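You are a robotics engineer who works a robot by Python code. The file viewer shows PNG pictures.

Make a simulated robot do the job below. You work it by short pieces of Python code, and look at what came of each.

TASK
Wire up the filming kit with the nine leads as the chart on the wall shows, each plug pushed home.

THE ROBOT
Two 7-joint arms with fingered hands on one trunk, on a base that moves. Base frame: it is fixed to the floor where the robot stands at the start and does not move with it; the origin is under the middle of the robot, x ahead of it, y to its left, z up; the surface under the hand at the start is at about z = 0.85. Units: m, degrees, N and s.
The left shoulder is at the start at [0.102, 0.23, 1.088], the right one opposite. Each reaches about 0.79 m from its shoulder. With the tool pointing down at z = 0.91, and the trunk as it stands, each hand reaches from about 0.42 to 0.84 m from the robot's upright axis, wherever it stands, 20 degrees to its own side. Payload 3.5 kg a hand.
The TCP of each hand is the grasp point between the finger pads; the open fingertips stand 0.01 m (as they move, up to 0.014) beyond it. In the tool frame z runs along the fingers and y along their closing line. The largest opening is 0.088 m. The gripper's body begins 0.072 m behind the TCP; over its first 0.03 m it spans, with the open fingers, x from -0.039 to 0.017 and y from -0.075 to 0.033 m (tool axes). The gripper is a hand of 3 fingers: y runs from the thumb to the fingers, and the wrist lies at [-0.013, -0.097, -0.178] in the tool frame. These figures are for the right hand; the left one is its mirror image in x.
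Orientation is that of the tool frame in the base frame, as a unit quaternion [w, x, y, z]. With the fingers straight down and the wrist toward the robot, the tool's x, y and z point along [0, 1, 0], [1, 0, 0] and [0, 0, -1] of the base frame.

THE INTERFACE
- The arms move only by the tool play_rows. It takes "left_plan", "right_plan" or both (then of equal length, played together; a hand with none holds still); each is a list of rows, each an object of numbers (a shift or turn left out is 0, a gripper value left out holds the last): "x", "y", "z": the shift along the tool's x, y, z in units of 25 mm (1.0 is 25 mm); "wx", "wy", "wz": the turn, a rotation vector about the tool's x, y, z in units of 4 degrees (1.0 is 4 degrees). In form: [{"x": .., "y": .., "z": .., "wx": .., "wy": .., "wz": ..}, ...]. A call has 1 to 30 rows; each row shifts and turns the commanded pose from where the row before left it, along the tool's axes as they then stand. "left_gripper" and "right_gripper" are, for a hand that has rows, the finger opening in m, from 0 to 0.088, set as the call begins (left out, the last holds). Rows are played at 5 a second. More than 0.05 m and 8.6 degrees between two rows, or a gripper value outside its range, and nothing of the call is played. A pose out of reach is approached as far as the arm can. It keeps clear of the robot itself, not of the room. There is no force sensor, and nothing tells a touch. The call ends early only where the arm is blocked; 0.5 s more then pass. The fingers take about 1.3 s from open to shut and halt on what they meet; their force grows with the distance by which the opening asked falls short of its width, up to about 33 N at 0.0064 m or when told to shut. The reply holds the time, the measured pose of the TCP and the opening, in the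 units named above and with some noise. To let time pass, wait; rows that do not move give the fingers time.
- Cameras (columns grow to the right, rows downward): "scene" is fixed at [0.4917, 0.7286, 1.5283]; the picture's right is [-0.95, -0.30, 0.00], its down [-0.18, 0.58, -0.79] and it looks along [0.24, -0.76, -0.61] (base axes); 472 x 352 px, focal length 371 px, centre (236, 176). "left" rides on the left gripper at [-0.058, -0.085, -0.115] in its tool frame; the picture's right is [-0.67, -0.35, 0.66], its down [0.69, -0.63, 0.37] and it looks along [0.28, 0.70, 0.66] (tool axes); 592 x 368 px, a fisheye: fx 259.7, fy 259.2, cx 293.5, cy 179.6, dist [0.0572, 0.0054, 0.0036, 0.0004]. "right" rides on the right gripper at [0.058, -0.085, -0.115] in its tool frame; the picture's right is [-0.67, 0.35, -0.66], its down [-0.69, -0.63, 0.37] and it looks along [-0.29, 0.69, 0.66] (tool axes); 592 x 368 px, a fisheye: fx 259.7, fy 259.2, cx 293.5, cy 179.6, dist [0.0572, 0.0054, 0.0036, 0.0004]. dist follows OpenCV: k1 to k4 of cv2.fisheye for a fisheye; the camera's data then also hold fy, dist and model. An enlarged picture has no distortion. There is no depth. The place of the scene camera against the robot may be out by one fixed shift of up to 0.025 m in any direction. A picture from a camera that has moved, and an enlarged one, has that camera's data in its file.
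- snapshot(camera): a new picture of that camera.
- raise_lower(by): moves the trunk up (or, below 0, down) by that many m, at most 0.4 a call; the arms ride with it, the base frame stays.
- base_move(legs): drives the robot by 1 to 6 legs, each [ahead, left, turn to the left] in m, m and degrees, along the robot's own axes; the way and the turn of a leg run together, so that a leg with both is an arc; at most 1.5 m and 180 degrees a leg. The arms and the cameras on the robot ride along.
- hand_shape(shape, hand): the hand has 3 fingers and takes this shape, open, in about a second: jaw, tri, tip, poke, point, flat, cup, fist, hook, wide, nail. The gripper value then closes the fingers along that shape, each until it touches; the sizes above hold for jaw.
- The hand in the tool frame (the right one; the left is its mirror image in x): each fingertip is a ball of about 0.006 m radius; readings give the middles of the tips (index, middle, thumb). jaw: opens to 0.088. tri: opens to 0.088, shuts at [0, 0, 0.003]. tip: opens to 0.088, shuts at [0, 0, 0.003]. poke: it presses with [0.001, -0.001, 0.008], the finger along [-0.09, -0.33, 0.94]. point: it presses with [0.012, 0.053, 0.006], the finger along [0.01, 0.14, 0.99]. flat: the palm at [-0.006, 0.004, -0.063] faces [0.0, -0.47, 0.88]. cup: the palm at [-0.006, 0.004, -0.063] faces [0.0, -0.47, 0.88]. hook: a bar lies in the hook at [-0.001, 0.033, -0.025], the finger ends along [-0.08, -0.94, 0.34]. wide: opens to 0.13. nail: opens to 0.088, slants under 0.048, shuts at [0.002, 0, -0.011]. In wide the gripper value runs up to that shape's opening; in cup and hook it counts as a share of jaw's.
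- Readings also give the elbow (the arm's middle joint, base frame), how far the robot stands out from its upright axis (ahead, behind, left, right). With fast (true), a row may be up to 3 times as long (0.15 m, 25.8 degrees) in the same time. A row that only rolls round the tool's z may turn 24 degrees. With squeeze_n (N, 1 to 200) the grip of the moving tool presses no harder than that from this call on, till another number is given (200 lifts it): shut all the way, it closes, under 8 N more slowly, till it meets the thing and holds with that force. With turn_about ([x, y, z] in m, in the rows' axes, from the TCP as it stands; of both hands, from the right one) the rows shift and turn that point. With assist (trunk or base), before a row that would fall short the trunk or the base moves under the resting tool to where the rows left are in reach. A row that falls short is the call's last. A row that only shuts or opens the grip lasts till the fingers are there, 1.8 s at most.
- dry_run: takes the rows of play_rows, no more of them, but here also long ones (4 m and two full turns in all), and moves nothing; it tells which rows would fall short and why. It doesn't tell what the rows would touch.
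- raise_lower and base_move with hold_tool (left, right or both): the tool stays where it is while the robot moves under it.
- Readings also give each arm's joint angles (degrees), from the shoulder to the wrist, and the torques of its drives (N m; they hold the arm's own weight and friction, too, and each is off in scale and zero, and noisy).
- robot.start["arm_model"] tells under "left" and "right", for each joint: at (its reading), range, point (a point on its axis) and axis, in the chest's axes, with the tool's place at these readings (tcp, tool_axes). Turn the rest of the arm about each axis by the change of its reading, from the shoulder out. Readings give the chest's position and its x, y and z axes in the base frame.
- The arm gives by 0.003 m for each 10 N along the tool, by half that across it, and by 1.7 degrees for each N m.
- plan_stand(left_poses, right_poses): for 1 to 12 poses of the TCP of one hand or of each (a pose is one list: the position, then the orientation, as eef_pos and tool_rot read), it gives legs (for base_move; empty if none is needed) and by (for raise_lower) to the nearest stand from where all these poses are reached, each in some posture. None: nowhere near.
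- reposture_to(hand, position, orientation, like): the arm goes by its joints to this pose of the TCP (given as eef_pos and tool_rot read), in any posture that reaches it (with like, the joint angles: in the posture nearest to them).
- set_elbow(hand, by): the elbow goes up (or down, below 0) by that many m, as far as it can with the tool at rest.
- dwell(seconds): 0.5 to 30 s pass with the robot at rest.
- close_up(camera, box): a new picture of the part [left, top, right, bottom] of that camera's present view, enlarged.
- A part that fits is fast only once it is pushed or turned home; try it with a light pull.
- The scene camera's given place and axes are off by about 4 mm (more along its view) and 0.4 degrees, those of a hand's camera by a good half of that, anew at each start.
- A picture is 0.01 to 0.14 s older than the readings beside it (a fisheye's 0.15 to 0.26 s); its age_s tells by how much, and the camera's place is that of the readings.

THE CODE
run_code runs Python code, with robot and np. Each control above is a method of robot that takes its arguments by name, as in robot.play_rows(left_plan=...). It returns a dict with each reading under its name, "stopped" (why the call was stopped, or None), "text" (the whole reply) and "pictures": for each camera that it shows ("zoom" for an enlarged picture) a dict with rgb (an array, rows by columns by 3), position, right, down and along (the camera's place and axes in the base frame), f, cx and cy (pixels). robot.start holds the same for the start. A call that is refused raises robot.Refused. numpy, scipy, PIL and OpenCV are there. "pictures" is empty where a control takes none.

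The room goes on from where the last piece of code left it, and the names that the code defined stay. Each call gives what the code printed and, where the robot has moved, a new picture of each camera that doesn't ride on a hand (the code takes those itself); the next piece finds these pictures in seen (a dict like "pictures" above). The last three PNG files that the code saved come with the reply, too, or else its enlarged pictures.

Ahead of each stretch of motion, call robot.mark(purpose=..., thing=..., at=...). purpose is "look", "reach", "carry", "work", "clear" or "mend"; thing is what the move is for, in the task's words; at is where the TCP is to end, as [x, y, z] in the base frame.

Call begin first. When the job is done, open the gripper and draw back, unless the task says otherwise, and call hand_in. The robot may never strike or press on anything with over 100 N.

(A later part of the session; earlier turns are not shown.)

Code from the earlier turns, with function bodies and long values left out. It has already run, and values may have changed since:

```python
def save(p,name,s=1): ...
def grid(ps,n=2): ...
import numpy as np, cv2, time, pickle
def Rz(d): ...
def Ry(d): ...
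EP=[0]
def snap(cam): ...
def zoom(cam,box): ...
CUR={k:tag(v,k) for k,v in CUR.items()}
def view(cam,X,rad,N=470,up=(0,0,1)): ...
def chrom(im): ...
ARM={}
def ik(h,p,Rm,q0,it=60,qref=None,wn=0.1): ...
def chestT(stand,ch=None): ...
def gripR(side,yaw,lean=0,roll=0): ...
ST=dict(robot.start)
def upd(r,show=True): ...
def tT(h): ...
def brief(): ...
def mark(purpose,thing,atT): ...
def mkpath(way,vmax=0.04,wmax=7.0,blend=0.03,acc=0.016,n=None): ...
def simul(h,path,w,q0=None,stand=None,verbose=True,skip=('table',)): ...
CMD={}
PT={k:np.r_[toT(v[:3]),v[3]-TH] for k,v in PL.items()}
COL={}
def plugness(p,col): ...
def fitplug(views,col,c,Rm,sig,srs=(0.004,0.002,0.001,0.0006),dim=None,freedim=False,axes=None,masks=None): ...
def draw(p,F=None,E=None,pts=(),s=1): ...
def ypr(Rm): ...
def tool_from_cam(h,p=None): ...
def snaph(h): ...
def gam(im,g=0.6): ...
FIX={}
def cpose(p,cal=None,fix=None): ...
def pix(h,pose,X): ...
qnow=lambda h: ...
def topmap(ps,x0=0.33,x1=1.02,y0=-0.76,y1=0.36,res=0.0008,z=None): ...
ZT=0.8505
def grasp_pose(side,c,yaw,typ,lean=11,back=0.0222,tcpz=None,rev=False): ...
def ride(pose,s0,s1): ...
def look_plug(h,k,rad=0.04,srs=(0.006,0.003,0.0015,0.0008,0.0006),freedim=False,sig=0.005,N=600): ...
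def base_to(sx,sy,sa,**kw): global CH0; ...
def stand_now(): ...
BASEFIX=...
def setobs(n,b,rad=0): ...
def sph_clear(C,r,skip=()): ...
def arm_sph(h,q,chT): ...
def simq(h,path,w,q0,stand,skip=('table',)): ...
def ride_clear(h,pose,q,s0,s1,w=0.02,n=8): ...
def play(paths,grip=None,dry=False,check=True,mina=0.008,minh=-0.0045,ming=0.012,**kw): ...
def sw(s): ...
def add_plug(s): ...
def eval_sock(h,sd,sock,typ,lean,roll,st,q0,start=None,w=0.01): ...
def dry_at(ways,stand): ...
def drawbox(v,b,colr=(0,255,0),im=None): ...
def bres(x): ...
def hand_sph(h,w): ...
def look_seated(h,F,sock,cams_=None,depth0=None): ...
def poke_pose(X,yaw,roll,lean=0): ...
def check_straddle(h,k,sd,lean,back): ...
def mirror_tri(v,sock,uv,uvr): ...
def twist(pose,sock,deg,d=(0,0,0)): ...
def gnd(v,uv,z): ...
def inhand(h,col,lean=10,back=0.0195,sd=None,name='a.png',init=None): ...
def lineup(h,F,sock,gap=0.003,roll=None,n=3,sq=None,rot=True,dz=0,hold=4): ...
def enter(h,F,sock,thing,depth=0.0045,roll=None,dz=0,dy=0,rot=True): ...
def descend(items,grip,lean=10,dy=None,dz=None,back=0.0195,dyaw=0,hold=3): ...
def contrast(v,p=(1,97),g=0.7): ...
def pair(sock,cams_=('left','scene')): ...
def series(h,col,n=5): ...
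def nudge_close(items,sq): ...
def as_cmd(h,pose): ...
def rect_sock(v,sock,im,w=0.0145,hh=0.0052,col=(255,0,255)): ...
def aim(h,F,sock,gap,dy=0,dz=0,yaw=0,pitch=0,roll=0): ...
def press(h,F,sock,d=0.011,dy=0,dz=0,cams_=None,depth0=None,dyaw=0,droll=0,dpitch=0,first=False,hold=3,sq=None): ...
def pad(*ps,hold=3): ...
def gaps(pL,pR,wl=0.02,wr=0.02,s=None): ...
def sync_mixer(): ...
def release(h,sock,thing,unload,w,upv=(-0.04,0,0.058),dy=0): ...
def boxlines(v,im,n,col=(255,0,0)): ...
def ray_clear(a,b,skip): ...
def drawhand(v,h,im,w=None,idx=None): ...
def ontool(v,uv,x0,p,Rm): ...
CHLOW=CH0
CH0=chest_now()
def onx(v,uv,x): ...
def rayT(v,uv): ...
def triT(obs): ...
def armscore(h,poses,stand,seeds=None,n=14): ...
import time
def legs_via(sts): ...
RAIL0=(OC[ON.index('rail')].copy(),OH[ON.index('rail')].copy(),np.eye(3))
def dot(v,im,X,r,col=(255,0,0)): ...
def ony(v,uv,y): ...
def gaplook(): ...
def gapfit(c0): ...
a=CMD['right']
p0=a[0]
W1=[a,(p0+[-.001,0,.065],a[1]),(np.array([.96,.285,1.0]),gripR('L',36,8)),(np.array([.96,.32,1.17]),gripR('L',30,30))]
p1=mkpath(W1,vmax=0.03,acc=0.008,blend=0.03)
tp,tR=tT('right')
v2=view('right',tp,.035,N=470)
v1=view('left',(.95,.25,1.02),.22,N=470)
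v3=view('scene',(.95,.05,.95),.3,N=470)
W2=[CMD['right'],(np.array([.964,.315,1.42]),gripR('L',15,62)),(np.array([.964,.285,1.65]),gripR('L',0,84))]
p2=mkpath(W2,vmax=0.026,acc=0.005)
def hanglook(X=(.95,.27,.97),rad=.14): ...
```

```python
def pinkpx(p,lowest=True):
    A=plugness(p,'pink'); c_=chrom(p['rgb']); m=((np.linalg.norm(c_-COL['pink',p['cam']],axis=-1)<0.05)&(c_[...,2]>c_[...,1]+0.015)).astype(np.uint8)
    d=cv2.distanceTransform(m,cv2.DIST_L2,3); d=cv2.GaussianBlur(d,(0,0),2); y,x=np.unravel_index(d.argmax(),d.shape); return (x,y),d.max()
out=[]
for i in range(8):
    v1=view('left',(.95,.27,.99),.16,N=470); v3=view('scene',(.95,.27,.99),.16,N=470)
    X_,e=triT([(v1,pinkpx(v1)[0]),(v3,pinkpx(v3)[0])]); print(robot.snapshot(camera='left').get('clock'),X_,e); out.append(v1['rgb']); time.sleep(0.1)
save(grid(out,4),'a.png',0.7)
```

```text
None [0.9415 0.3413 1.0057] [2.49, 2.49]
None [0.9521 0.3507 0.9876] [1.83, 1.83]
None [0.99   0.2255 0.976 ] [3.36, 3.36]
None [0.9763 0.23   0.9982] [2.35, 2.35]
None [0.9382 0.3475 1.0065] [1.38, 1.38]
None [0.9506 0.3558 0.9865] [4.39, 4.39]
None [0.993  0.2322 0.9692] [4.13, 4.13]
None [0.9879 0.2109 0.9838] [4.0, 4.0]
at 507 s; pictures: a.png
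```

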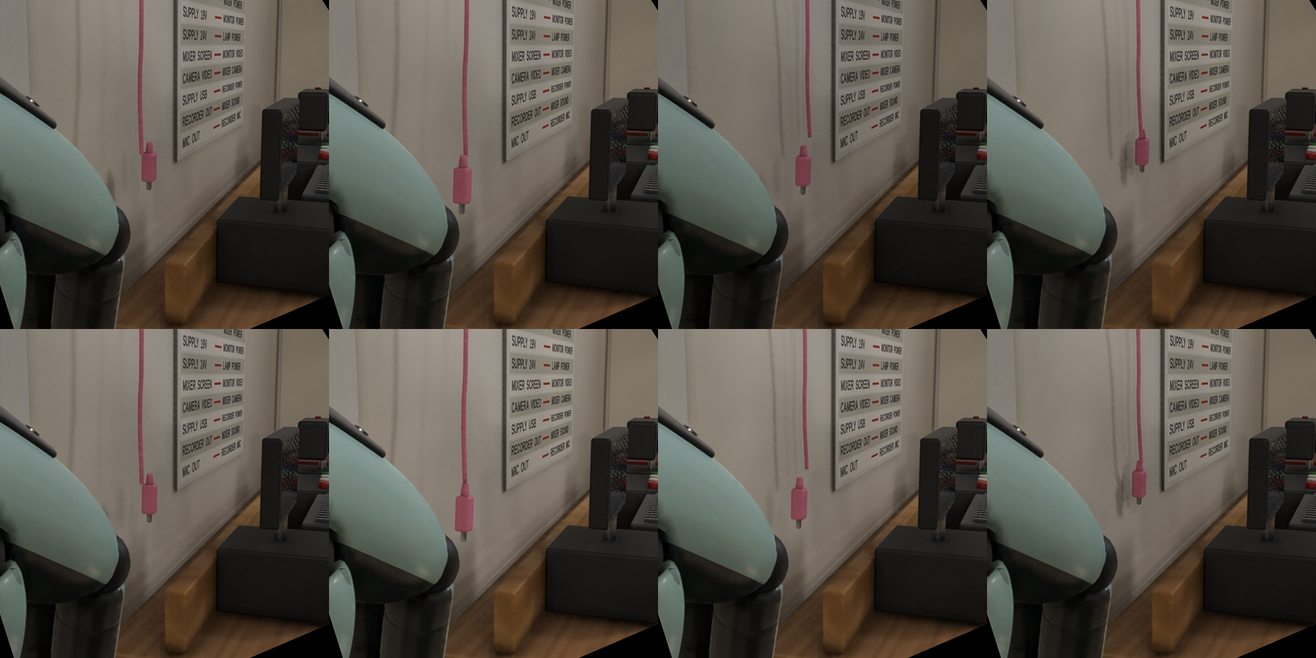

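```python
TR=(np.array([.85,.455,1.63]),gripR('L',-12,84))
p3=mkpath([CMD['right'],(np.array([.91,.385,1.645]),gripR('L',-6,84)),TR],vmax=0.02,acc=0.003,blend=0.06); q=simul('right',p3,0.012); print(gaps([CMD['left']]*len(p3),p3)[-1])
s0=stand_now(); S1=(-.02,.86,0); SF=(-.03,.08,14)
for s_ in (S1,SF): print(s_,ride(TR,s0,s_)[0],ride(CMD['left'],s0,s_)[0])
# lay-down path from SF
A0=ride(TR,s0,SF); print(ypr(A0[1]))
WL_=[A0,(np.array([.46,-.30,1.50]),gripR('L',20,80)),(np.array([.42,-.17,1.30]),gripR('L',40,60)),(np.array([.39,-.02,1.12]),gripR('L',55,35)),(np.array([.40,.13,.96]),gripR('L',55,10)),(np.array([.49,.23,.875]),gripR('L',45,0))]
r=simq('right',mkpath(WL_),0.012,q,SF); print(np.degrees(r[0]).round(0),r[1:])
print(dry_at({'right':[A0]+WL_[1:3]},SF))
```

```text
right 17 rows; hand (0.0318, 'wallB', 0, 0) arm (0.1249, 'doorF', 6, 16) ikerr 0.0001 margin (0, 6, 13) q [ 106.   27.   17.  104.   37. -164.  142.] elbow [0.807 0.561 1.372]
0.205
(-0.02, 0.86, 0) [0.375  0.5062 1.63  ] [0.3055 0.7751 0.9997]
(-0.03, 0.08, 14) [ 0.4389 -0.1677  1.63  ] [0.3064 0.0763 0.9997]
[ 13.87 -84.   180.  ]
[  63.  -22.   -7.   29.    0. -110.  134.] ((0.0931, 'lampB', 3, 28), (0.1519, 'table', 15, 28), np.float64(0.0716122477574185), np.float64(0.0), array([0.2385, 0.0673, 1.1071]))
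['right hand would fall short: row 14, 15 (row 14: joint 4, 6 at its end (1 is at the shoulder); short by 0.044 m and 5.0 degrees; the last pose is in reach with the trunk moved by -0.05 m; with assist the robot looks for a place fr']
at 511 s; pictures: scene
```

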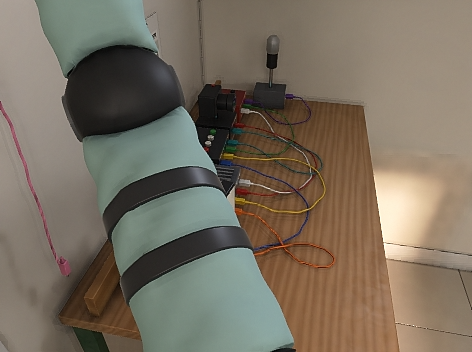

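```python
q0=qnow('right')
for P_,yw,ln in [((.85,.44,1.63),-40,84),((.86,.42,1.63),-40,100),((.86,.42,1.63),-20,100),((.87,.40,1.63),-40,84),((.85,.42,1.63),-60,90)]:
    TR=(np.array(P_),gripR('L',yw,ln)); p3=mkpath([CMD['right'],TR],vmax=0.02,acc=0.003); r=simq('right',p3,0.012,q0,s0); print(P_,yw,ln,np.degrees(r[0]).round(0),r[1:3],round(r[3],4),round(r[4]),r[5].round(2))
```

```text
(0.85, 0.44, 1.63) -40 84 [ 103.   33.   -1.   94.   21. -164.  155.] ((0.032, 'wallB', 0, 0), (0.1316, 'doorF', 6, 16)) 0.0001 0 [0.8  0.53 1.37]
(0.86, 0.42, 1.63) -40 100 [  94.   45.   -9.  102.   21. -149.  162.] ((0.0321, 'wallB', 0, 0), (0.1444, 'doorF', 15, 15)) 0.0001 10 [0.78 0.47 1.33]
(0.86, 0.42, 1.63) -20 100 [  91.   48.    2.  110.   41. -145.  159.] ((0.032, 'wallB', 0, 0), (0.1597, 'doorF', 15, 0)) 0.0002 13 [0.76 0.45 1.33]
(0.87, 0.4, 1.63) -40 84 [ 101.   41.   -5.   90.   28. -159.  159.] ((0.0322, 'wallB', 0, 0), (0.1384, 'doorF', 15, 13)) 0.0001 5 [0.78 0.5  1.36]
(0.85, 0.42, 1.63) -60 90 [ 101.   39.  -13.   86.   11. -162.  166.] ((0.0322, 'wallB', 0, 0), (0.0892, 'doorF', 15, 15)) 0.0001 2 [0.79 0.51 1.36]
at 511 s; pictures: none, as the robot has not moved
```

```python
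s0=stand_now(); q0=qnow('right'); S1=(-.12,1.05,5)
for SF in [(-.09,.14,15),(-.10,.10,10),(-.12,.08,12)]:
    A0=ride(CMD['right'],s0,SF); print(SF,A0[0],ypr(A0[1]))
    for sch in [[(5,80),(20,55),(40,30),(50,15),(58,5),(60,0)],[(0,70),(10,40),(30,20),(45,10),(55,5),(60,0)],[(15,80),(40,60),(55,40),(60,20),(60,8),(60,0)]]:
        Ps=[(.48,-.43,1.55),(.46,-.31,1.44),(.44,-.16,1.28),(.42,-.01,1.12),(.425,.12,.97),(.45,.20,.875)]
        W=[A0]+[(np.array(p),gripR('L',*o)) for p,o in zip(Ps,sch)]; pth=mkpath(W)
        r=simq('right',pth,0.012,q0,SF); print('  ',np.degrees(r[0]).round(0),r[1][:2],r[2][:2],round(r[3],4),round(r[4]),r[5].round(2))
```

```text
(-0.09, 0.14, 15) [ 0.5616 -0.1996  1.65  ] [ 26.87 -84.   180.  ]
   [  66.   20.  -75.   73.   70. -113.  150.] (0.133, 'lampB') (0.1519, 'table') 0.0002 0 [ 0.29 -0.03  1.12]
   [  97.   14. -125.   72.   96.  -74.  155.] (0.133, 'lampB') (0.1519, 'table') 0.0002 0 [0.3  0.04 1.26]
   [  56.   16.  -58.   73.   57. -120.  143.] (0.133, 'lampB') (0.1519, 'table') 0.0 12 [ 0.26 -0.03  1.08]
(-0.1, 0.1, 10) [ 0.5195 -0.2951  1.65  ] [ 21.87 -84.   180.  ]
   [  70.    3.  -72.   50.   63. -103.  137.] (0.133, 'lampB') (0.1519, 'table') 0.0001 0 [ 0.24 -0.01  1.13]
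   [  52.  -14.  -21.   49.    8. -105.  112.] (0.133, 'lampB') (0.1519, 'table') 0.0002 0 [0.17 0.02 1.06]
   [  67.    2.  -65.   49.   56. -106.  135.] (0.133, 'lampB') (0.1519, 'table') 0.0001 16 [ 0.23 -0.01  1.11]
(-0.12, 0.08, 12) [ 0.513  -0.2933  1.65  ] [  23.87  -84.   -180.  ]
   [ 72.  -2. -70.  36.  59. -96. 130.] (0.133, 'lampB') (0.1519, 'table') 0.0002 0 [0.21 0.01 1.13]
   [ 60. -13. -21.  35.  10. -98. 114.] (0.133, 'lampB') (0.1519, 'table') 0.0002 0 [0.17 0.02 1.1 ]
   [ 70.  -3. -64.  36.  54. -98. 129.] (0.133, 'lampB') (0.1519, 'table') 0.0002 18 [0.21 0.01 1.13]
at 511 s; pictures: none, as the robot has not moved
```

```python
SF=(-.10,.10,10); S1=(-.12,1.05,5)
for u in np.linspace(0,1,9):
    s_=np.array(s0)*(1-u)+np.array(S1)*u; print(ride(CMD['right'],s0,s_)[0][:2].round(3),end=' ')
print(ride_clear('left',CMD['left'],qnow('left'),s0,S1),ride_clear('right',CMD['right'],qnow('right'),s0,S1))
mark('carry','pink lead',(.45,.20,.862))
base_to(*S1); brief(); print(ST['right_fingertips'])
def hangpos(n=6,cams_=('left','scene')):
    out=[]; X0=tT('right')[0]-[0,0,.66]
    for i in range(n):
        vs=[view(c_,X0,.2,N=470) for c_ in cams_]; vs=[v for v in vs if v is not None]
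        if len(vs)==2: X_,e=triT([(v,pinkpx(v)[0]) for v in vs]); print(((X_-X0)*1000).round(0),e)
        out+= [v['rgb'] for v in vs]
    save(grid(out,6),'a.png',0.5)
snaph('left'); snaph('right'); save(grid([CUR['left']['rgb'],CUR['right']['rgb']],2),'b.png',1.2)
```

```text
[0.964 0.285] [0.904 0.322] [0.843 0.36 ] [0.781 0.399] [0.719 0.438] [0.656 0.478] [0.592 0.519] [0.528 0.56 ] [0.463 0.602] ((0.0831, 'handle', 14), (0.1016, 'doorF', 6)) ((0.031, 'wallB', 0), (0.1651, 'doorF', 15))
stand [-0.135  1.048  5.43 ] stopped None
t 515.3 stand [-0.135  1.048  5.43 ] chest [-0.2485, 1.0245, 1.2465]
  left [0.194  0.9932 1.0007] w 0.0211 q [42.7, 11.8, -49.6, 120.8, 71.3, -108.1, 33.9] elbow [0.09 1.32 1.03]
  right [0.4443 0.6042 1.6509] w 0.0113 q [99.8, 61.7, -0.6, 65.4, 50.8, -102.2, 123.3] elbow [0.166 0.654 1.382]
[[0.0005, 0.0108, 0.0027], [-0.0068, -0.0027, -0.0497], [0.0005, -0.0096, 0.0023]]
at 515 s; pictures: scene, b.png
```

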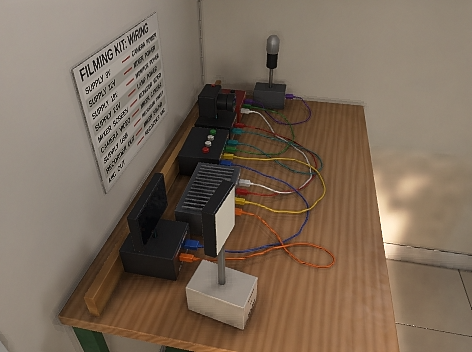

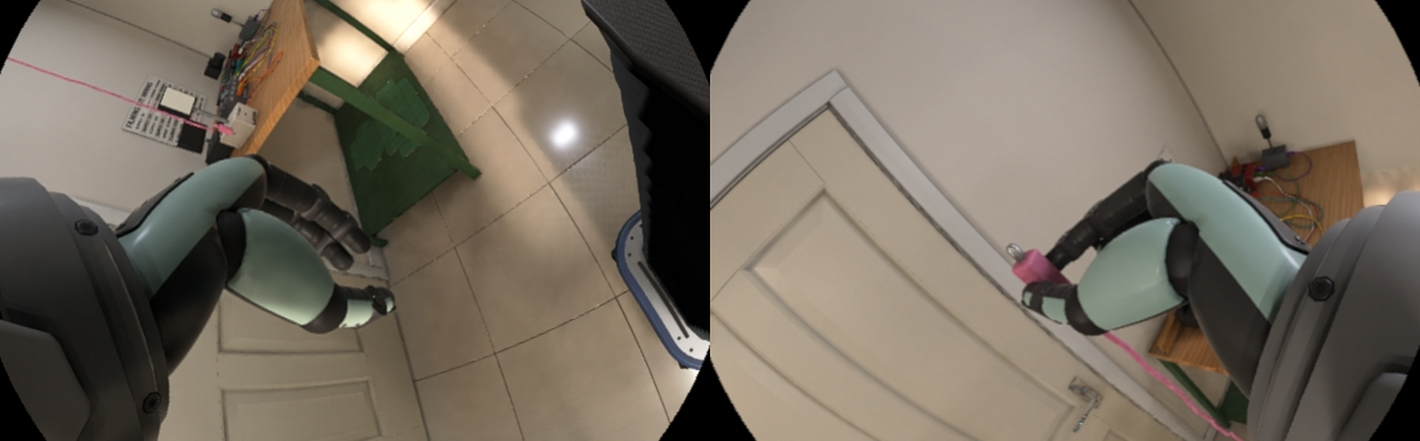

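```python
X0=tT('right')[0]-[0,0,.66]; out=[]
for i in range(10):
    v=view('left',X0,.25,N=470); u,d=pinkpx(v); print(u,round(d,1),end=' | '); out.append(v['rgb'])
print(v['f'],np.linalg.norm(cpose(v)[0]-X0))
save(grid(out,5),'a.png',0.6)
```

```text
(np.int64(227), np.int64(239)) 3.7 | (np.int64(225), np.int64(239)) 4.2 | (np.int64(225), np.int64(250)) 4.6 | (np.int64(228), np.int64(253)) 4.6 | (np.int64(233), np.int64(252)) 4.9 | (np.int64(237), np.int64(243)) 4.6 | (np.int64(240), np.int64(240)) 4.2 | (np.int64(241), np.int64(225)) 3.8 | (np.int64(238), np.int64(218)) 4.0 | (np.int64(235), np.int64(221)) 4.0 | 546.5739563671212 0.5814616557097034
at 520 s; pictures: a.png
```

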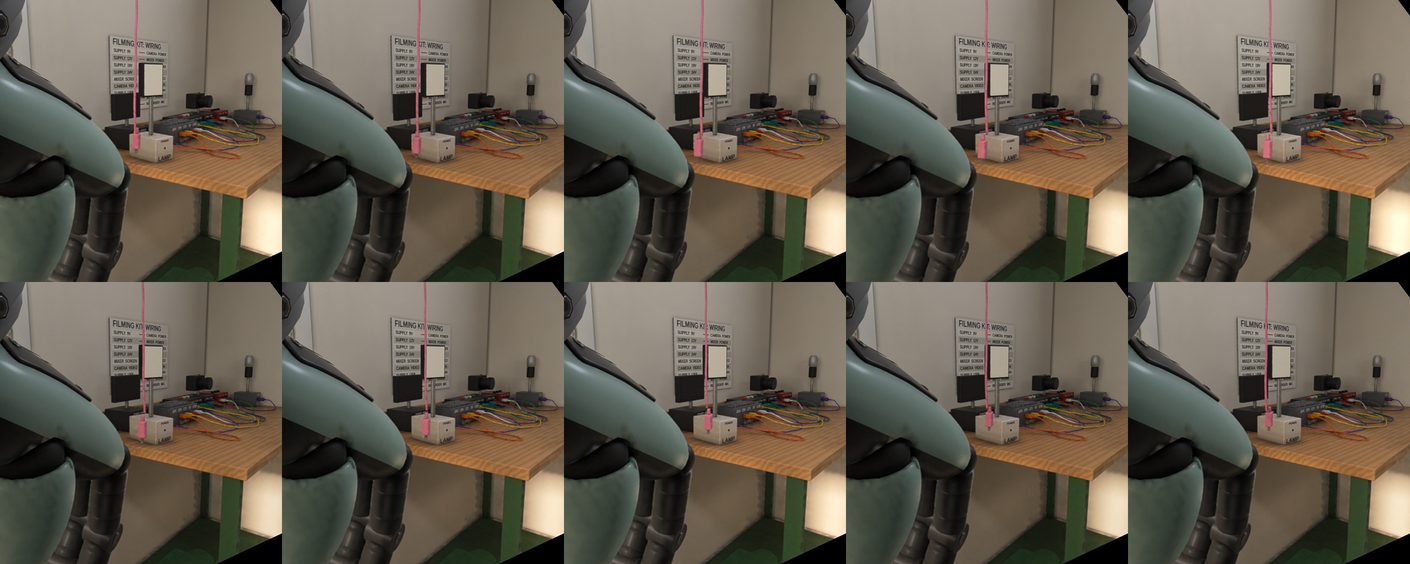

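```python
SF=(-.11,.10,10)
base_to(*SF); brief(); print(ST['right_fingertips'])
hangpos(9)
```

```text
stand [-0.114  0.106 10.13 ] stopped None
t 529.8 stand [-0.114  0.106 10.13 ] chest [-0.1313, 0.089, 1.2472]
  left [0.2178 0.078  0.9996] w 0.0211 q [42.7, 11.8, -49.6, 120.8, 71.3, -108.1, 33.8] elbow [0.089 0.399 1.028]
  right [ 0.5004 -0.2873  1.6493] w 0.0121 q [99.8, 61.7, -0.6, 65.5, 50.8, -102.3, 123.3] elbow [ 0.216 -0.259  1.383]
[[0.0013, 0.011, 0.0023], [-0.0068, -0.0027, -0.0497], [0.0005, -0.0096, 0.0023]]
[  4. 222. 143.] [32.09, 32.09]
[ 16. 217. 143.] [34.43, 34.43]
[ 23. 208. 149.] [28.04, 28.04]
[ 18. 210. 150.] [26.44, 26.44]
[  7. 217. 148.] [26.67, 26.67]
[ -1. 224. 143.] [31.43, 31.43]
[  7. 220. 143.] [32.63, 32.63]
[ 16. 213. 148.] [28.59, 28.59]
[ 15. 213. 148.] [28.18, 28.18]
at 532 s; pictures: scene, a.png
```

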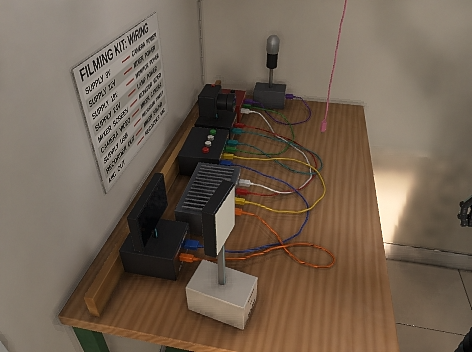

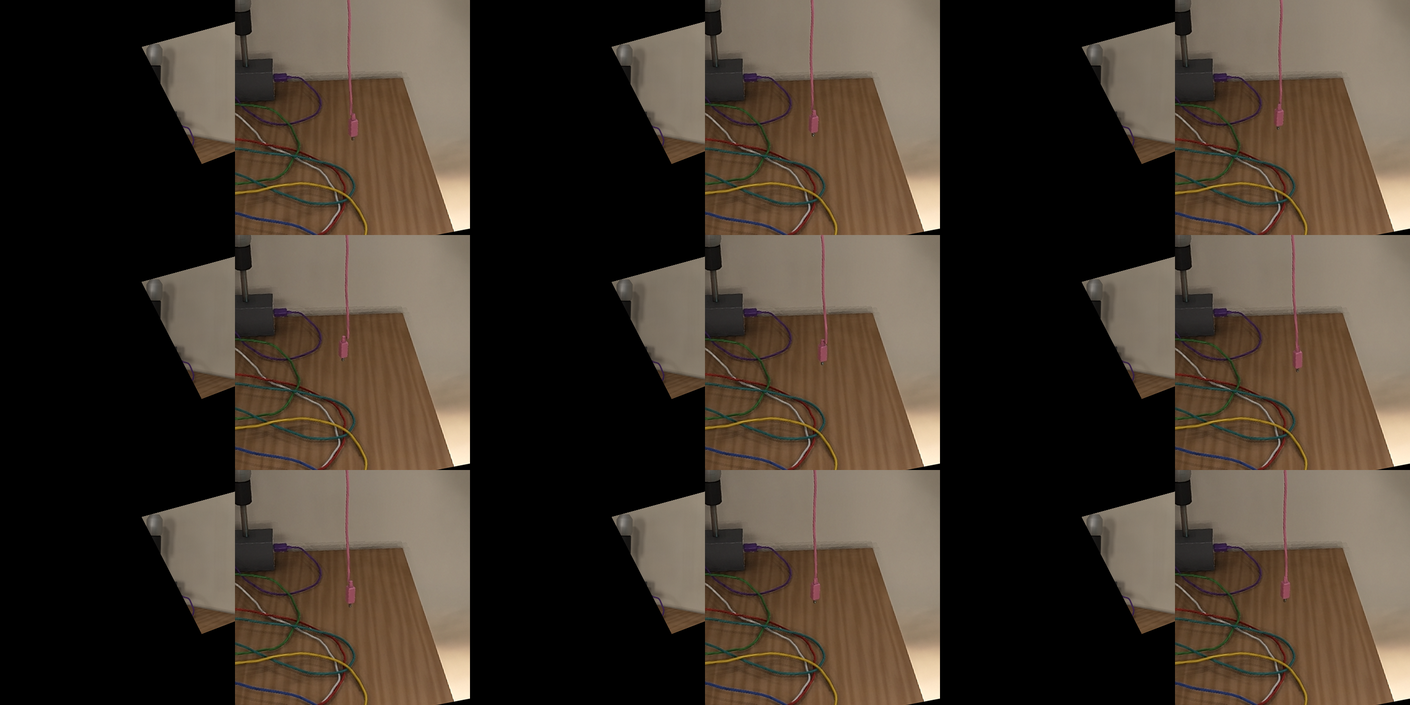

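```python
setobs('rail',RAIL0,0)
A0=CMD['right']
Ps=[(.478,-.42,1.575),(.468,-.385,1.50),(.45,-.28,1.40),(.435,-.14,1.26),(.42,-.005,1.11),(.42,.115,.975),(.44,.185,.895)]
sch=[(15,80),(28,70),(42,56),(55,38),(60,20),(60,8),(60,0)]
W=[A0]+[(np.array(p),gripR('L',*o)) for p,o in zip(Ps,sch)]
pA=mkpath(W[:3],vmax=0.02,acc=0.003,blend=0.05)
pR=mkpath(W,vmax=0.028,acc=0.003,blend=0.06); simul('right',pR,0.012)
WLft=(np.array([.33,.44,.99]),gripR('L',50,10))
pL=mkpath([CMD['left'],(np.array([.27,.28,1.0]),gripR('L',38,10)),WLft],vmax=0.03); simul('left',pL,0.03)
pL2,pR2=pad(pL,pR); print(gaps(pL2,pR2)); print(pix('left',WLft,(.44,.185,.87)))
print([(p*1000).round(0).tolist() for p,_ in pR[:22]])
play({'left':pL2[:30],'right':pR2[:30]},dry=True)
print(dry_at({'right':W[1:],'left':[WLft]},stand_now()))
```

```text
right 47 rows; hand (0.1467, 'lampB', 3, 46) arm (0.1719, 'table', 15, 46) ikerr 0.0002 margin (22, 4, 27) q [  64.    7.  -61.   59.   57. -113.  136.] elbow [ 0.224 -0.034  1.107]
left 15 rows; hand (0.3061, 'lampB', 15, 13) arm (0.2671, 'table', 6, 0) ikerr 0.0001 margin (17, 4, 4) q [ 28.  44. -11. 107.  85. -93.   6.] elbow [-0.012  0.56   1.058]
[0.255, 0.274, 0.297, 0.32, 0.343, 0.366, 0.37, 0.371, 0.371, 0.372, 0.372, 0.373, 0.373, 0.373, 0.373, 0.374, 0.374, 0.374, 0.374, 0.374, 0.374, 0.374, 0.374, 0.374, 0.374, 0.374, 0.374, 0.374, 0.374, 0.374, 0.374, 0.374, 0.374, 0.361, 0.338, 0.315, 0.286, 0.257, 0.231, 0.208, 0.188, 0.172, 0.159, 0.148, 0.141, 0.136, 0.134, 0.134, 0.134, 0.134]
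[348.  49.]
[[500.0, -289.0, 1648.0], [499.0, -293.0, 1646.0], [498.0, -300.0, 1642.0], [497.0, -309.0, 1637.0], [495.0, -321.0, 1631.0], [492.0, -335.0, 1622.0], [489.0, -352.0, 1613.0], [486.0, -372.0, 1602.0], [482.0, -392.0, 1587.0], [477.0, -406.0, 1564.0], [473.0, -401.0, 1537.0], [470.0, -388.0, 1513.0], [466.0, -372.0, 1491.0], [463.0, -353.0, 1470.0], [459.0, -333.0, 1451.0], [456.0, -314.0, 1432.0], [453.0, -294.0, 1413.0], [450.0, -274.0, 1393.0], [447.0, -254.0, 1374.0], [445.0, -234.0, 1354.0], [443.0, -215.0, 1335.0], [441.0, -195.0, 1315.0]]
DRY ok
ok
at 533 s; pictures: scene
```

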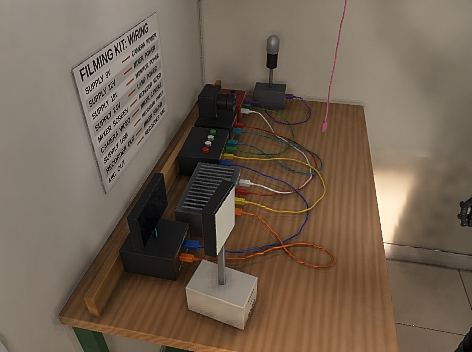

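```python
pR=mkpath(W[:4],vmax=0.022,acc=0.003,blend=0.06); pL2,pR2=pad(pL,pR); print(len(pR2))
mark('carry','pink lead',(.44,.19,.862))
play({'left':pL2,'right':pR2}); brief(); print(ST['right_fingertips'])
snap('scene'); v=view('scene',(.47,-.35,.88),.16,N=700); snaph('right'); v2=view('right',tT('right')[0],.035,N=700)
save(grid([gam(v['rgb'],.7),gam(v2['rgb'],.7)],2),'a.png',.9)
```

```text
27
t 538.8 stand [-0.114  0.107 10.13 ] chest [-0.1314, 0.0907, 1.2487]
  left [0.3301 0.4418 0.9888] w 0.0211 q [26.8, 44.1, -11.7, 107.0, 84.5, -91.9, 4.8] elbow [-0.017  0.563  1.067]
  right [ 0.4494 -0.2804  1.3994] w 0.0121 q [49.1, 67.8, 24.8, 99.5, 94.1, -123.7, 123.2] elbow [ 0.166 -0.349  1.225]
[[0.0013, 0.011, 0.0023], [-0.0068, -0.0027, -0.0497], [-0.0002, -0.0089, 0.0026]]
at 539 s; pictures: scene, a.png
```

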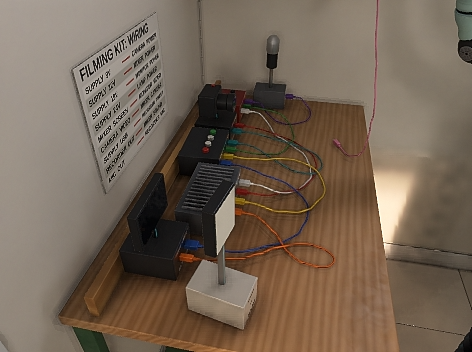

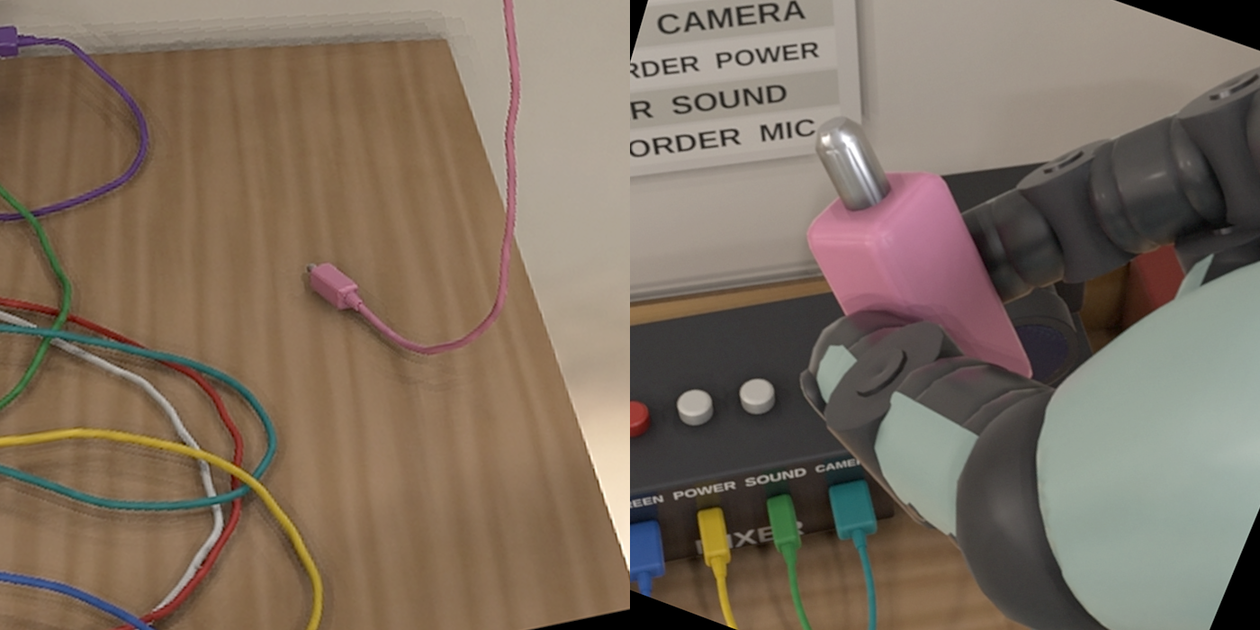

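```python
print(gnd(v,(332/.9,283/.9),ZT+.006))
W2=[CMD['right']]+W[4:-1]+[(np.array([.445,.19,.885]),gripR('L',60,0))]
pR=mkpath(W2,vmax=0.032,acc=0.005,blend=0.06); print(len(pR)); simul('right',pR,0.012)
play({'right':pR+[pR[-1]]*3}); brief(); print(ST['right_fingertips'])
snap('scene'); snaph('right'); snaph('left')
for c_ in ('left','right'): FIX[(c_,CUR[c_]['ep'])]=np.zeros(6)
tp,tR=tool_from_cam('right'); v2=view('right',tp+[0,0,-.003],.03,N=600); v1=view('left',tp+[0,0,-.003],.04,N=600)
Fp=fitplug([v2],'pink',tp+tR@[0,-.002,.001],Rz(70),[.004,.004,.002,8,10,12],srs=(0.004,0.003,0.002,0.001,0.0006)); print(Fp['c'],ypr(Fp['R']),Fp['info'],(tR.T@(Fp['c']-tp)*1000).round(1),ypr(tR.T@Fp['R']))
save(grid([gam(draw(v1,Fp),.55),gam(draw(v2,Fp,Fp['E'][0]),.55)],2),'a.png',1.0)
```

```text
[ 0.4538 -0.4192  0.8565]
29
right 29 rows; hand (0.1404, 'lampB', 3, 28) arm (0.1619, 'table', 15, 28) ikerr 0.0002 margin (22, 4, 11) q [  65.    5.  -61.   54.   55. -109.  134.] elbow [ 0.222 -0.023  1.109]
t 546.1 stand [-0.115  0.109 10.13 ] chest [-0.1319, 0.0925, 1.2488]
  left [0.3302 0.443  0.9892] w 0.0211 q [26.9, 44.4, -11.7, 107.4, 84.7, -92.1, 5.2] elbow [-0.017  0.56   1.064]
  right [0.445  0.1883 0.8843] w 0.0114 q [63.4, 5.5, -60.4, 56.0, 53.7, -110.0, 134.7] elbow [ 0.223 -0.029  1.105]
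[[0.0009, 0.0107, 0.002], [-0.0068, -0.0027, -0.0497], [-0.0006, -0.0096, 0.002]]
[0.4443 0.1904 0.8828] [ 62.61 -11.05  -0.8 ] [(133, 124, 0.04)] [ 0.1 -2.1  2.3] [ -2.55  11.13 179.62]
at 546 s; pictures: scene, a.png
```

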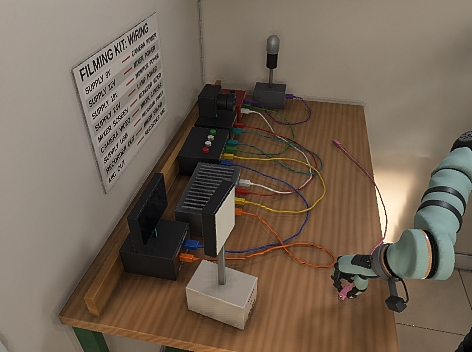

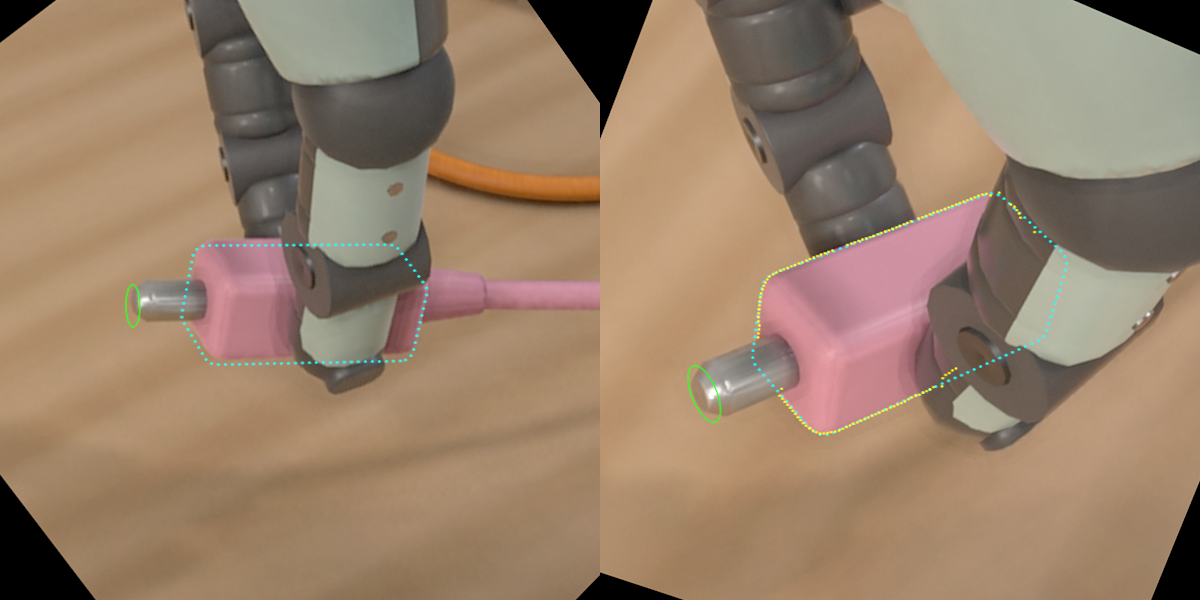

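```python
FIX[('scene',EP[0])]=BASEFIX['scene'].copy()
snap('scene'); ps=[CUR['scene']]+[zoom('scene',b) for b in ([290,210,420,330],[300,120,410,230])]
save(topmap(ps,x0=0.28,x1=0.7,y0=-0.55,y1=0.36,res=0.0007),'a.png',1)
```

```text
at 546 s; pictures: a.png
```

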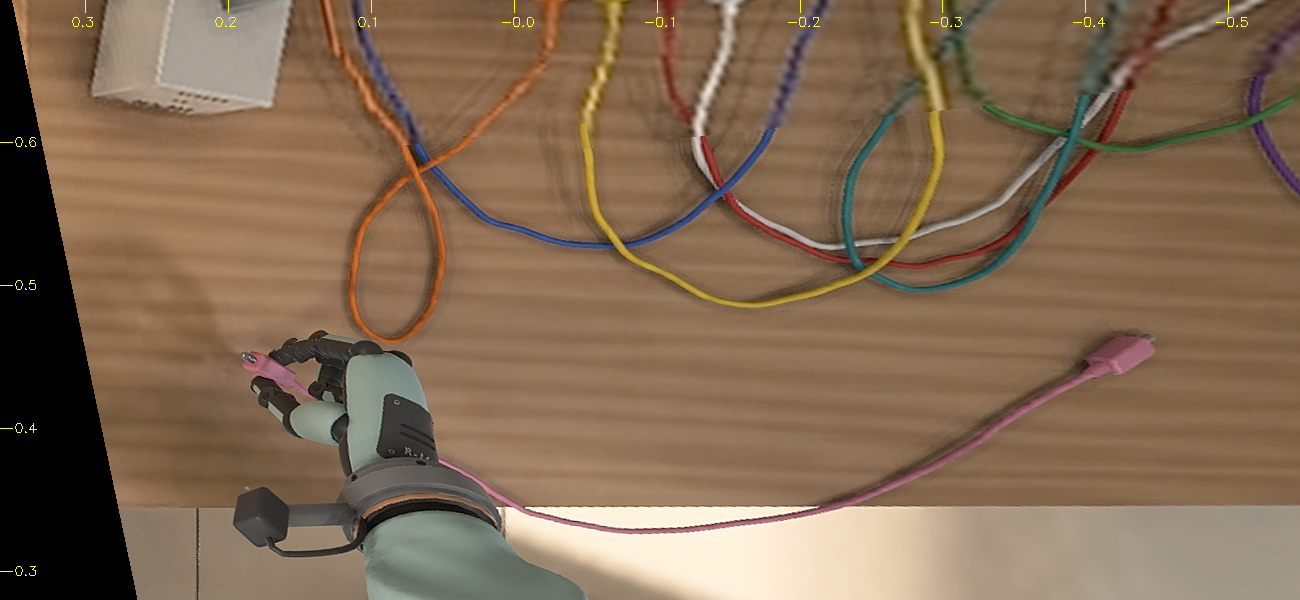

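```python
a=CMD['right']; Rn=gripR('L',68,-10)
t=(np.array([.468,.222,.8606]),Rn)
pR=mkpath([a,(t[0]+[-.004,-.005,.016],Rn),t],vmax=0.014,acc=0.005,blend=0.02)+[t]*3; simul('right',pR,0.012)
mark('carry','pink lead',t[0])
play({'right':pR}); print(tT('right')[0],ST['right_fingertips'])
snap('scene'); snaph('right'); snaph('left')
for c_ in ('left','right'): FIX[(c_,CUR[c_]['ep'])]=np.zeros(6)
tp,tR=tool_from_cam('right'); v2=view('right',tp+[0,0,-.003],.03,N=600); v1=view('left',tp+[0,0,-.003],.04,N=600)
Fp=fitplug([v2],'pink',tp+tR@[0,-.002,.002],Rz(70),[.004,.004,.002,8,10,12],srs=(0.003,0.002,0.001,0.0006)); print(Fp['c'],ypr(Fp['R']),Fp['info'],(tR.T@(Fp['c']-tp)*1000).round(1),ypr(tR.T@Fp['R']))
save(grid([gam(draw(v1,Fp),.55),gam(draw(v2,Fp,Fp['E'][0]),.55)],2),'a.png',1.0)
```

```text
right 10 rows; hand (0.1084, 'lampB', 3, 6) arm (0.1435, 'table', 15, 9) ikerr 0.0197 margin (0, 4, 4) q [ 75. -10. -69.  19.  54. -88. 110.] elbow [0.191 0.062 1.142]
Traceback (most recent call last):
  File "code401", line 5, in <module>
    play({'right':pR}); print(tT('right')[0],ST['right_fingertips'])
    ~~~~^^^^^^^^^^^^^^
  File "code131", line 19, in play
    return _play0(paths,grip,dry,check,**kw)
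  File "code85", line 9, in play
    if bad: raise Short('dry run: %s'%bad)
            ^^^^^^^^^^^^^^^^^^^^^^^^^^^^^^
Short: dry run: ['right hand would fall short: row 5, 6 (row 5: the arm is stretched; short by 0.009 m and 2.0 degrees; the last pose is in reach with the trunk moved by -0.15 m; with assist the robot looks for a place from which the rows are in reach)']
at 546 s; pictures: scene
```

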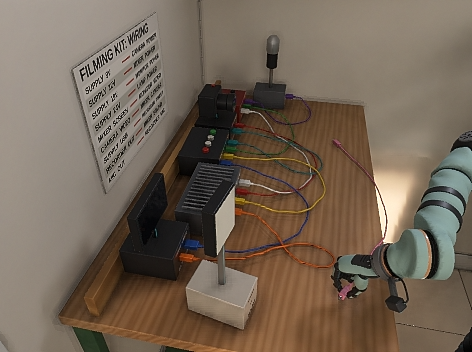

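```python
CHHI=CH0; CHMID=(np.array([.046,.003,1.067]),Ry(14.15))
def ch_at(u):
    z=CHHI[0][2]*(1-u)+CHLOW[0][2]*u; zs=[CHLOW[0][2],1.067,CHHI[0][2]]
    return (np.array([np.interp(z,zs,[CHLOW[0][0],.046,CHHI[0][0]]),0,z]),Ry(np.interp(z,zs,[24.8,14.15,3.07])))
st=stand_now()
for h in ('left','right'):
    q=qnow(h); lo,hi=ARM[h]['rng'].T
    for u in np.linspace(0,1,11):
        c=chestT(st,ch_at(u)); q,e=ik(h,c[1].T@(CMD[h][0]-c[0]),c[1].T@CMD[h][1],q,it=40); C,r,P=arm_sph(h,q,c)
        if round(u*10)%2==0: print(h,round(u,1),np.degrees(q).round(0),round(e,4),sph_clear(C,r)[:2],P[3].round(2))
```

```text
left 0.0 [ 28.  44. -13. 107.  84. -93.   7.] 0.0001 (0.3136, 'table') [-0.01  0.57  1.06]
left 0.2 [  35.   51.  -10.  114.   94. -100.   17.] 0.0 (0.3136, 'table') [0.01 0.59 1.03]
left 0.4 [  44.   59.   -8.  118.  105. -105.   26.] 0.0 (0.3135, 'table') [0.04 0.62 1.01]
left 0.6 [  54.   67.   -6.  120.  116. -108.   33.] 0.0 (0.3135, 'table') [0.06 0.63 1.  ]
left 0.8 [  67.   77.   -5.  120.  129. -111.   39.] 0.0 (0.3135, 'table') [0.08 0.65 0.99]
left 1.0 [  85.   84.   -9.  117.  141. -116.   44.] 0.0001 (0.2921, 'table') [0.1  0.65 0.98]
right 0.0 [  64.    6.  -60.   56.   54. -109.  134.] 0.0001 (0.1619, 'table') [ 0.22 -0.02  1.1 ]
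right 0.2 [  66.   10.  -52.   71.   62. -130.  142.] 0.0 (0.1619, 'table') [ 0.24 -0.04  1.04]
right 0.4 [  68.    9.  -41.   81.   74. -155.  154.] 0.0001 (0.0991, 'table') [ 0.26 -0.03  0.97]
right 0.6 [  94.   26.  -65.   88.  109. -148.  172.] 0.0 (0.1342, 'table') [ 0.33 -0.06  1.04]
right 0.8 [ 119.   35.  -80.   95.  122. -135.  172.] 0.0 (0.1619, 'table') [ 0.35 -0.06  1.08]
right 1.0 [ 137.   39.  -86.   97.  133. -133.  172.] 0.0001 (0.1516, 'table') [ 0.36 -0.06  1.08]
at 546 s; pictures: none, as the robot has not moved
```

```python
for P_,yw,ln in [((.456,.205),68,-3),((.452,.2),68,-5),((.46,.198),70,-2)]:
    Rn=gripR('L',yw,ln); t=(np.array([*P_,.8612]),Rn)
    pR=mkpath([a,(t[0]+[-.002,-.002,.014],Rn),t],vmax=0.012,acc=0.005,blend=0.015)+[t]*3; simul('right',pR,0.012); play({'right':pR},dry=True)
```

```text
right 8 rows; hand (0.1235, 'lampB', 3, 4) arm (0.1385, 'table', 15, 4) ikerr 0.0001 margin (23, 2, 4) q [ 67.   0. -65.  41.  51. -94. 119.] elbow [0.213 0.006 1.115]
DRY ok
right 8 rows; hand (0.1277, 'lampB', 3, 4) arm (0.1385, 'table', 15, 4) ikerr 0.0001 margin (23, 2, 4) q [ 67.   0. -65.  42.  52. -97. 120.] elbow [0.213 0.006 1.115]
DRY ok
right 8 rows; hand (0.1208, 'lampB', 3, 4) arm (0.1384, 'table', 15, 4) ikerr 0.0001 margin (26, 2, 4) q [ 66.   3. -65.  46.  50. -93. 118.] elbow [ 0.219 -0.011  1.112]
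DRY ok
at 546 s; pictures: scene
```

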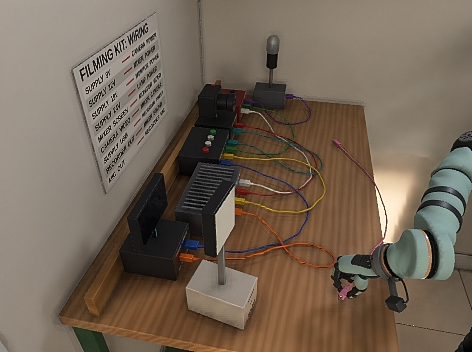

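```python
Rn=gripR('L',68,-4); t=(np.array([.456,.204,.8615]),Rn)
pR=mkpath([a,(t[0]+[-.002,-.002,.014],Rn),t],vmax=0.012,acc=0.005,blend=0.015)+[t]*3
mark('carry','pink lead',t[0])
play({'right':pR}); print(tT('right')[0],ST['right_fingertips'])
snap('scene'); snaph('right'); snaph('left')
for c_ in ('left','right'): FIX[(c_,CUR[c_]['ep'])]=np.zeros(6)
tp,tR=tool_from_cam('right'); v2=view('right',tp+[0,0,-.003],.03,N=600); v1=view('left',tp+[0,0,-.003],.04,N=600)
Fp=fitplug([v2],'pink',tp+tR@[0,-.002,.002],Rz(70)@Ry(-5),[.004,.004,.002,8,10,12],srs=(0.003,0.002,0.001,0.0006)); print(Fp['c'],ypr(Fp['R']),Fp['info'],(tR.T@(Fp['c']-tp)*1000).round(1),ypr(tR.T@Fp['R']))
save(grid([gam(draw(v1,Fp),.55),gam(draw(v2,Fp,Fp['E'][0]),.55)],2),'a.png',1.0)
```

```text
[0.4572 0.2034 0.8595] [[0.0009, 0.0107, 0.002], [-0.0068, -0.0027, -0.0497], [-0.0006, -0.0096, 0.002]]
[0.4577 0.2048 0.8583] [72.2  -6.33  0.29] [(136, 126, 0.04)] [ 0.2 -1.9  2.5] [  -4.39   10.39 -179.82]
at 548 s; pictures: scene, a.png
```

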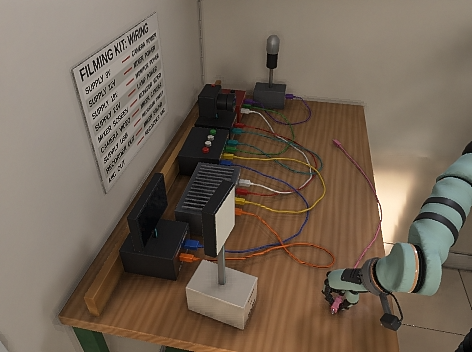

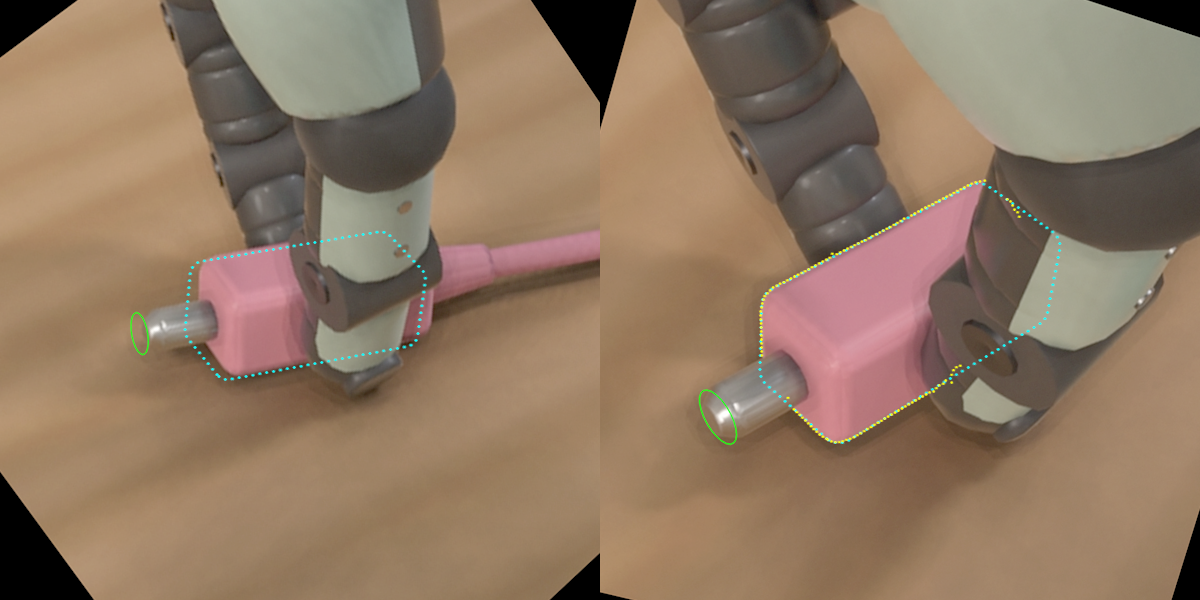

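```python
FIX[('scene',CUR['scene']['ep'])]=BASEFIX['scene'].copy()
v=view('scene',(.455,-.42,.856),.04,N=600); Fr=fitplug([v],'pink',np.array([.455,-.42,ZT+.0051]),Rz(-65),[.006,.006,1e-5,.01,.01,15],srs=(0.006,0.003,0.0015,0.0008)); print(Fr['c'],ypr(Fr['R']),Fr['info'])
save(gam(draw(v,Fr,Fr['E'][0]),.7),'a.png',.8)
```

```text
[ 0.4514 -0.4193  0.8556] [-58.22  -0.    -0.  ] [(138, 135, 0.08)]
at 548 s; pictures: a.png
```

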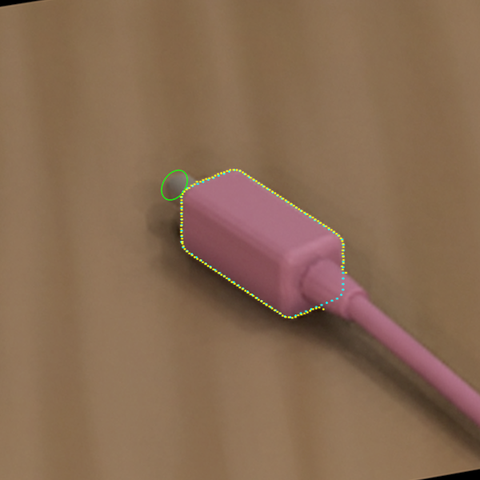

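```python
PT['pinkR']=np.r_[Fr['c'],ypr(Fr['R'])[0]]; PT['pinkL']=np.array([.4572,.2042,.8556,72])
def hover_for(k,sd,lean=10,back=.0198,up=.055):
    p,Rm=grasp_pose(sd,PT[k][:3],PT[k][3],'dc',lean,back); return p+[0,0,up],Rm
HRp=hover_for('pinkR','R',up=.06); HLp=hover_for('pinkL','L')
a=CMD['right']
pR=[a]*2+mkpath([a,(a[0]+[-.004,-.006,.05],a[1]),(np.array([.45,-.1,.965]),gripR('L',92,-4)),(HRp[0]+[0,.03,.03],HRp[1]),HRp],vmax=0.042,acc=0.012,blend=.04)
pL=[CMD['left']]*8+mkpath([CMD['left'],(HLp[0]+[-.01,.03,.03],HLp[1]),HLp],vmax=0.03,blend=.04)
pL,pR=pad(pL,pR); simul('right',pR,.03); simul('left',pL,.03); print(gaps(pL,pR))
play({'left':pL,'right':pR},dry=True)
```

```text
right 25 rows; hand (0.1192, 'lampB', 3, 0) arm (0.1388, 'table', 15, 0) ikerr 0.0001 margin (22, 2, 0) q [ 23.  80. -36.  62. 127. -45. -45.] elbow [ 0.091 -0.391  1.191]
left 25 rows; hand (0.1244, 'lampB', 15, 19) arm (0.1925, 'table', 15, 19) ikerr 0.0001 margin (29, 2, 19) q [ 51.   6. -37.  70.  38. -83.  41.] elbow [0.121 0.37  1.057]
[0.111, 0.111, 0.113, 0.12, 0.143, 0.187, 0.231, 0.276, 0.314, 0.339, 0.362, 0.374, 0.374, 0.374, 0.374, 0.374, 0.374, 0.374, 0.374, 0.373, 0.373, 0.373, 0.373, 0.373, 0.373]
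DRY ok
at 548 s; pictures: scene
```

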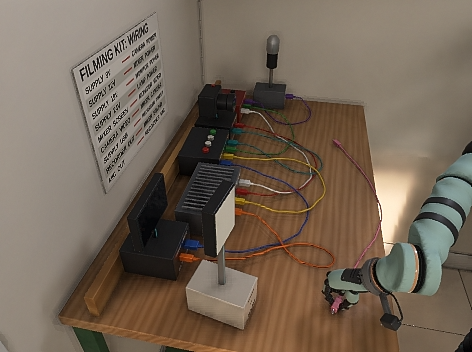

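```python
mark('clear','pink lead',a[0])
play({'right':[a]*2},{'right':0.034},check=False)
mark('reach','pink lead',HRp[0]-[0,0,.06])
play({'left':pL[2:],'right':pR[2:]},{'left':0.03})
r=upd(robot.hand_shape(shape='jaw',hand='right')); brief()
FL,i1=look_plug('left','pinkL'); FR,i2=look_plug('right','pinkR'); save(grid([i1,i2],2),'a.png',1)
```

```text
t 555.9 stand [-0.114  0.105 10.13 ] chest [-0.1305, 0.0882, 1.2475]
  left [0.4539 0.1996 0.917 ] w 0.0274 q [52.2, 10.2, -41.9, 72.0, 41.5, -81.3, 44.8] elbow [0.124 0.386 1.067]
  right [ 0.451  -0.416   0.9229] w 0.0778 q [22.2, 80.7, -36.6, 64.0, 126.0, -43.1, -44.2] elbow [ 0.088 -0.393  1.199]
pinkL [0.4584 0.2046 0.8556] [68.57 -0.    0.  ] [(146, 130, 0.11)] [29.9 12.7 12.2]
pinkR [ 0.4528 -0.4196  0.8556] [-58.21  -0.    -0.  ] [(145, 102, 0.12)] [29.9 12.7 12.2]
at 557 s; pictures: scene, a.png
```

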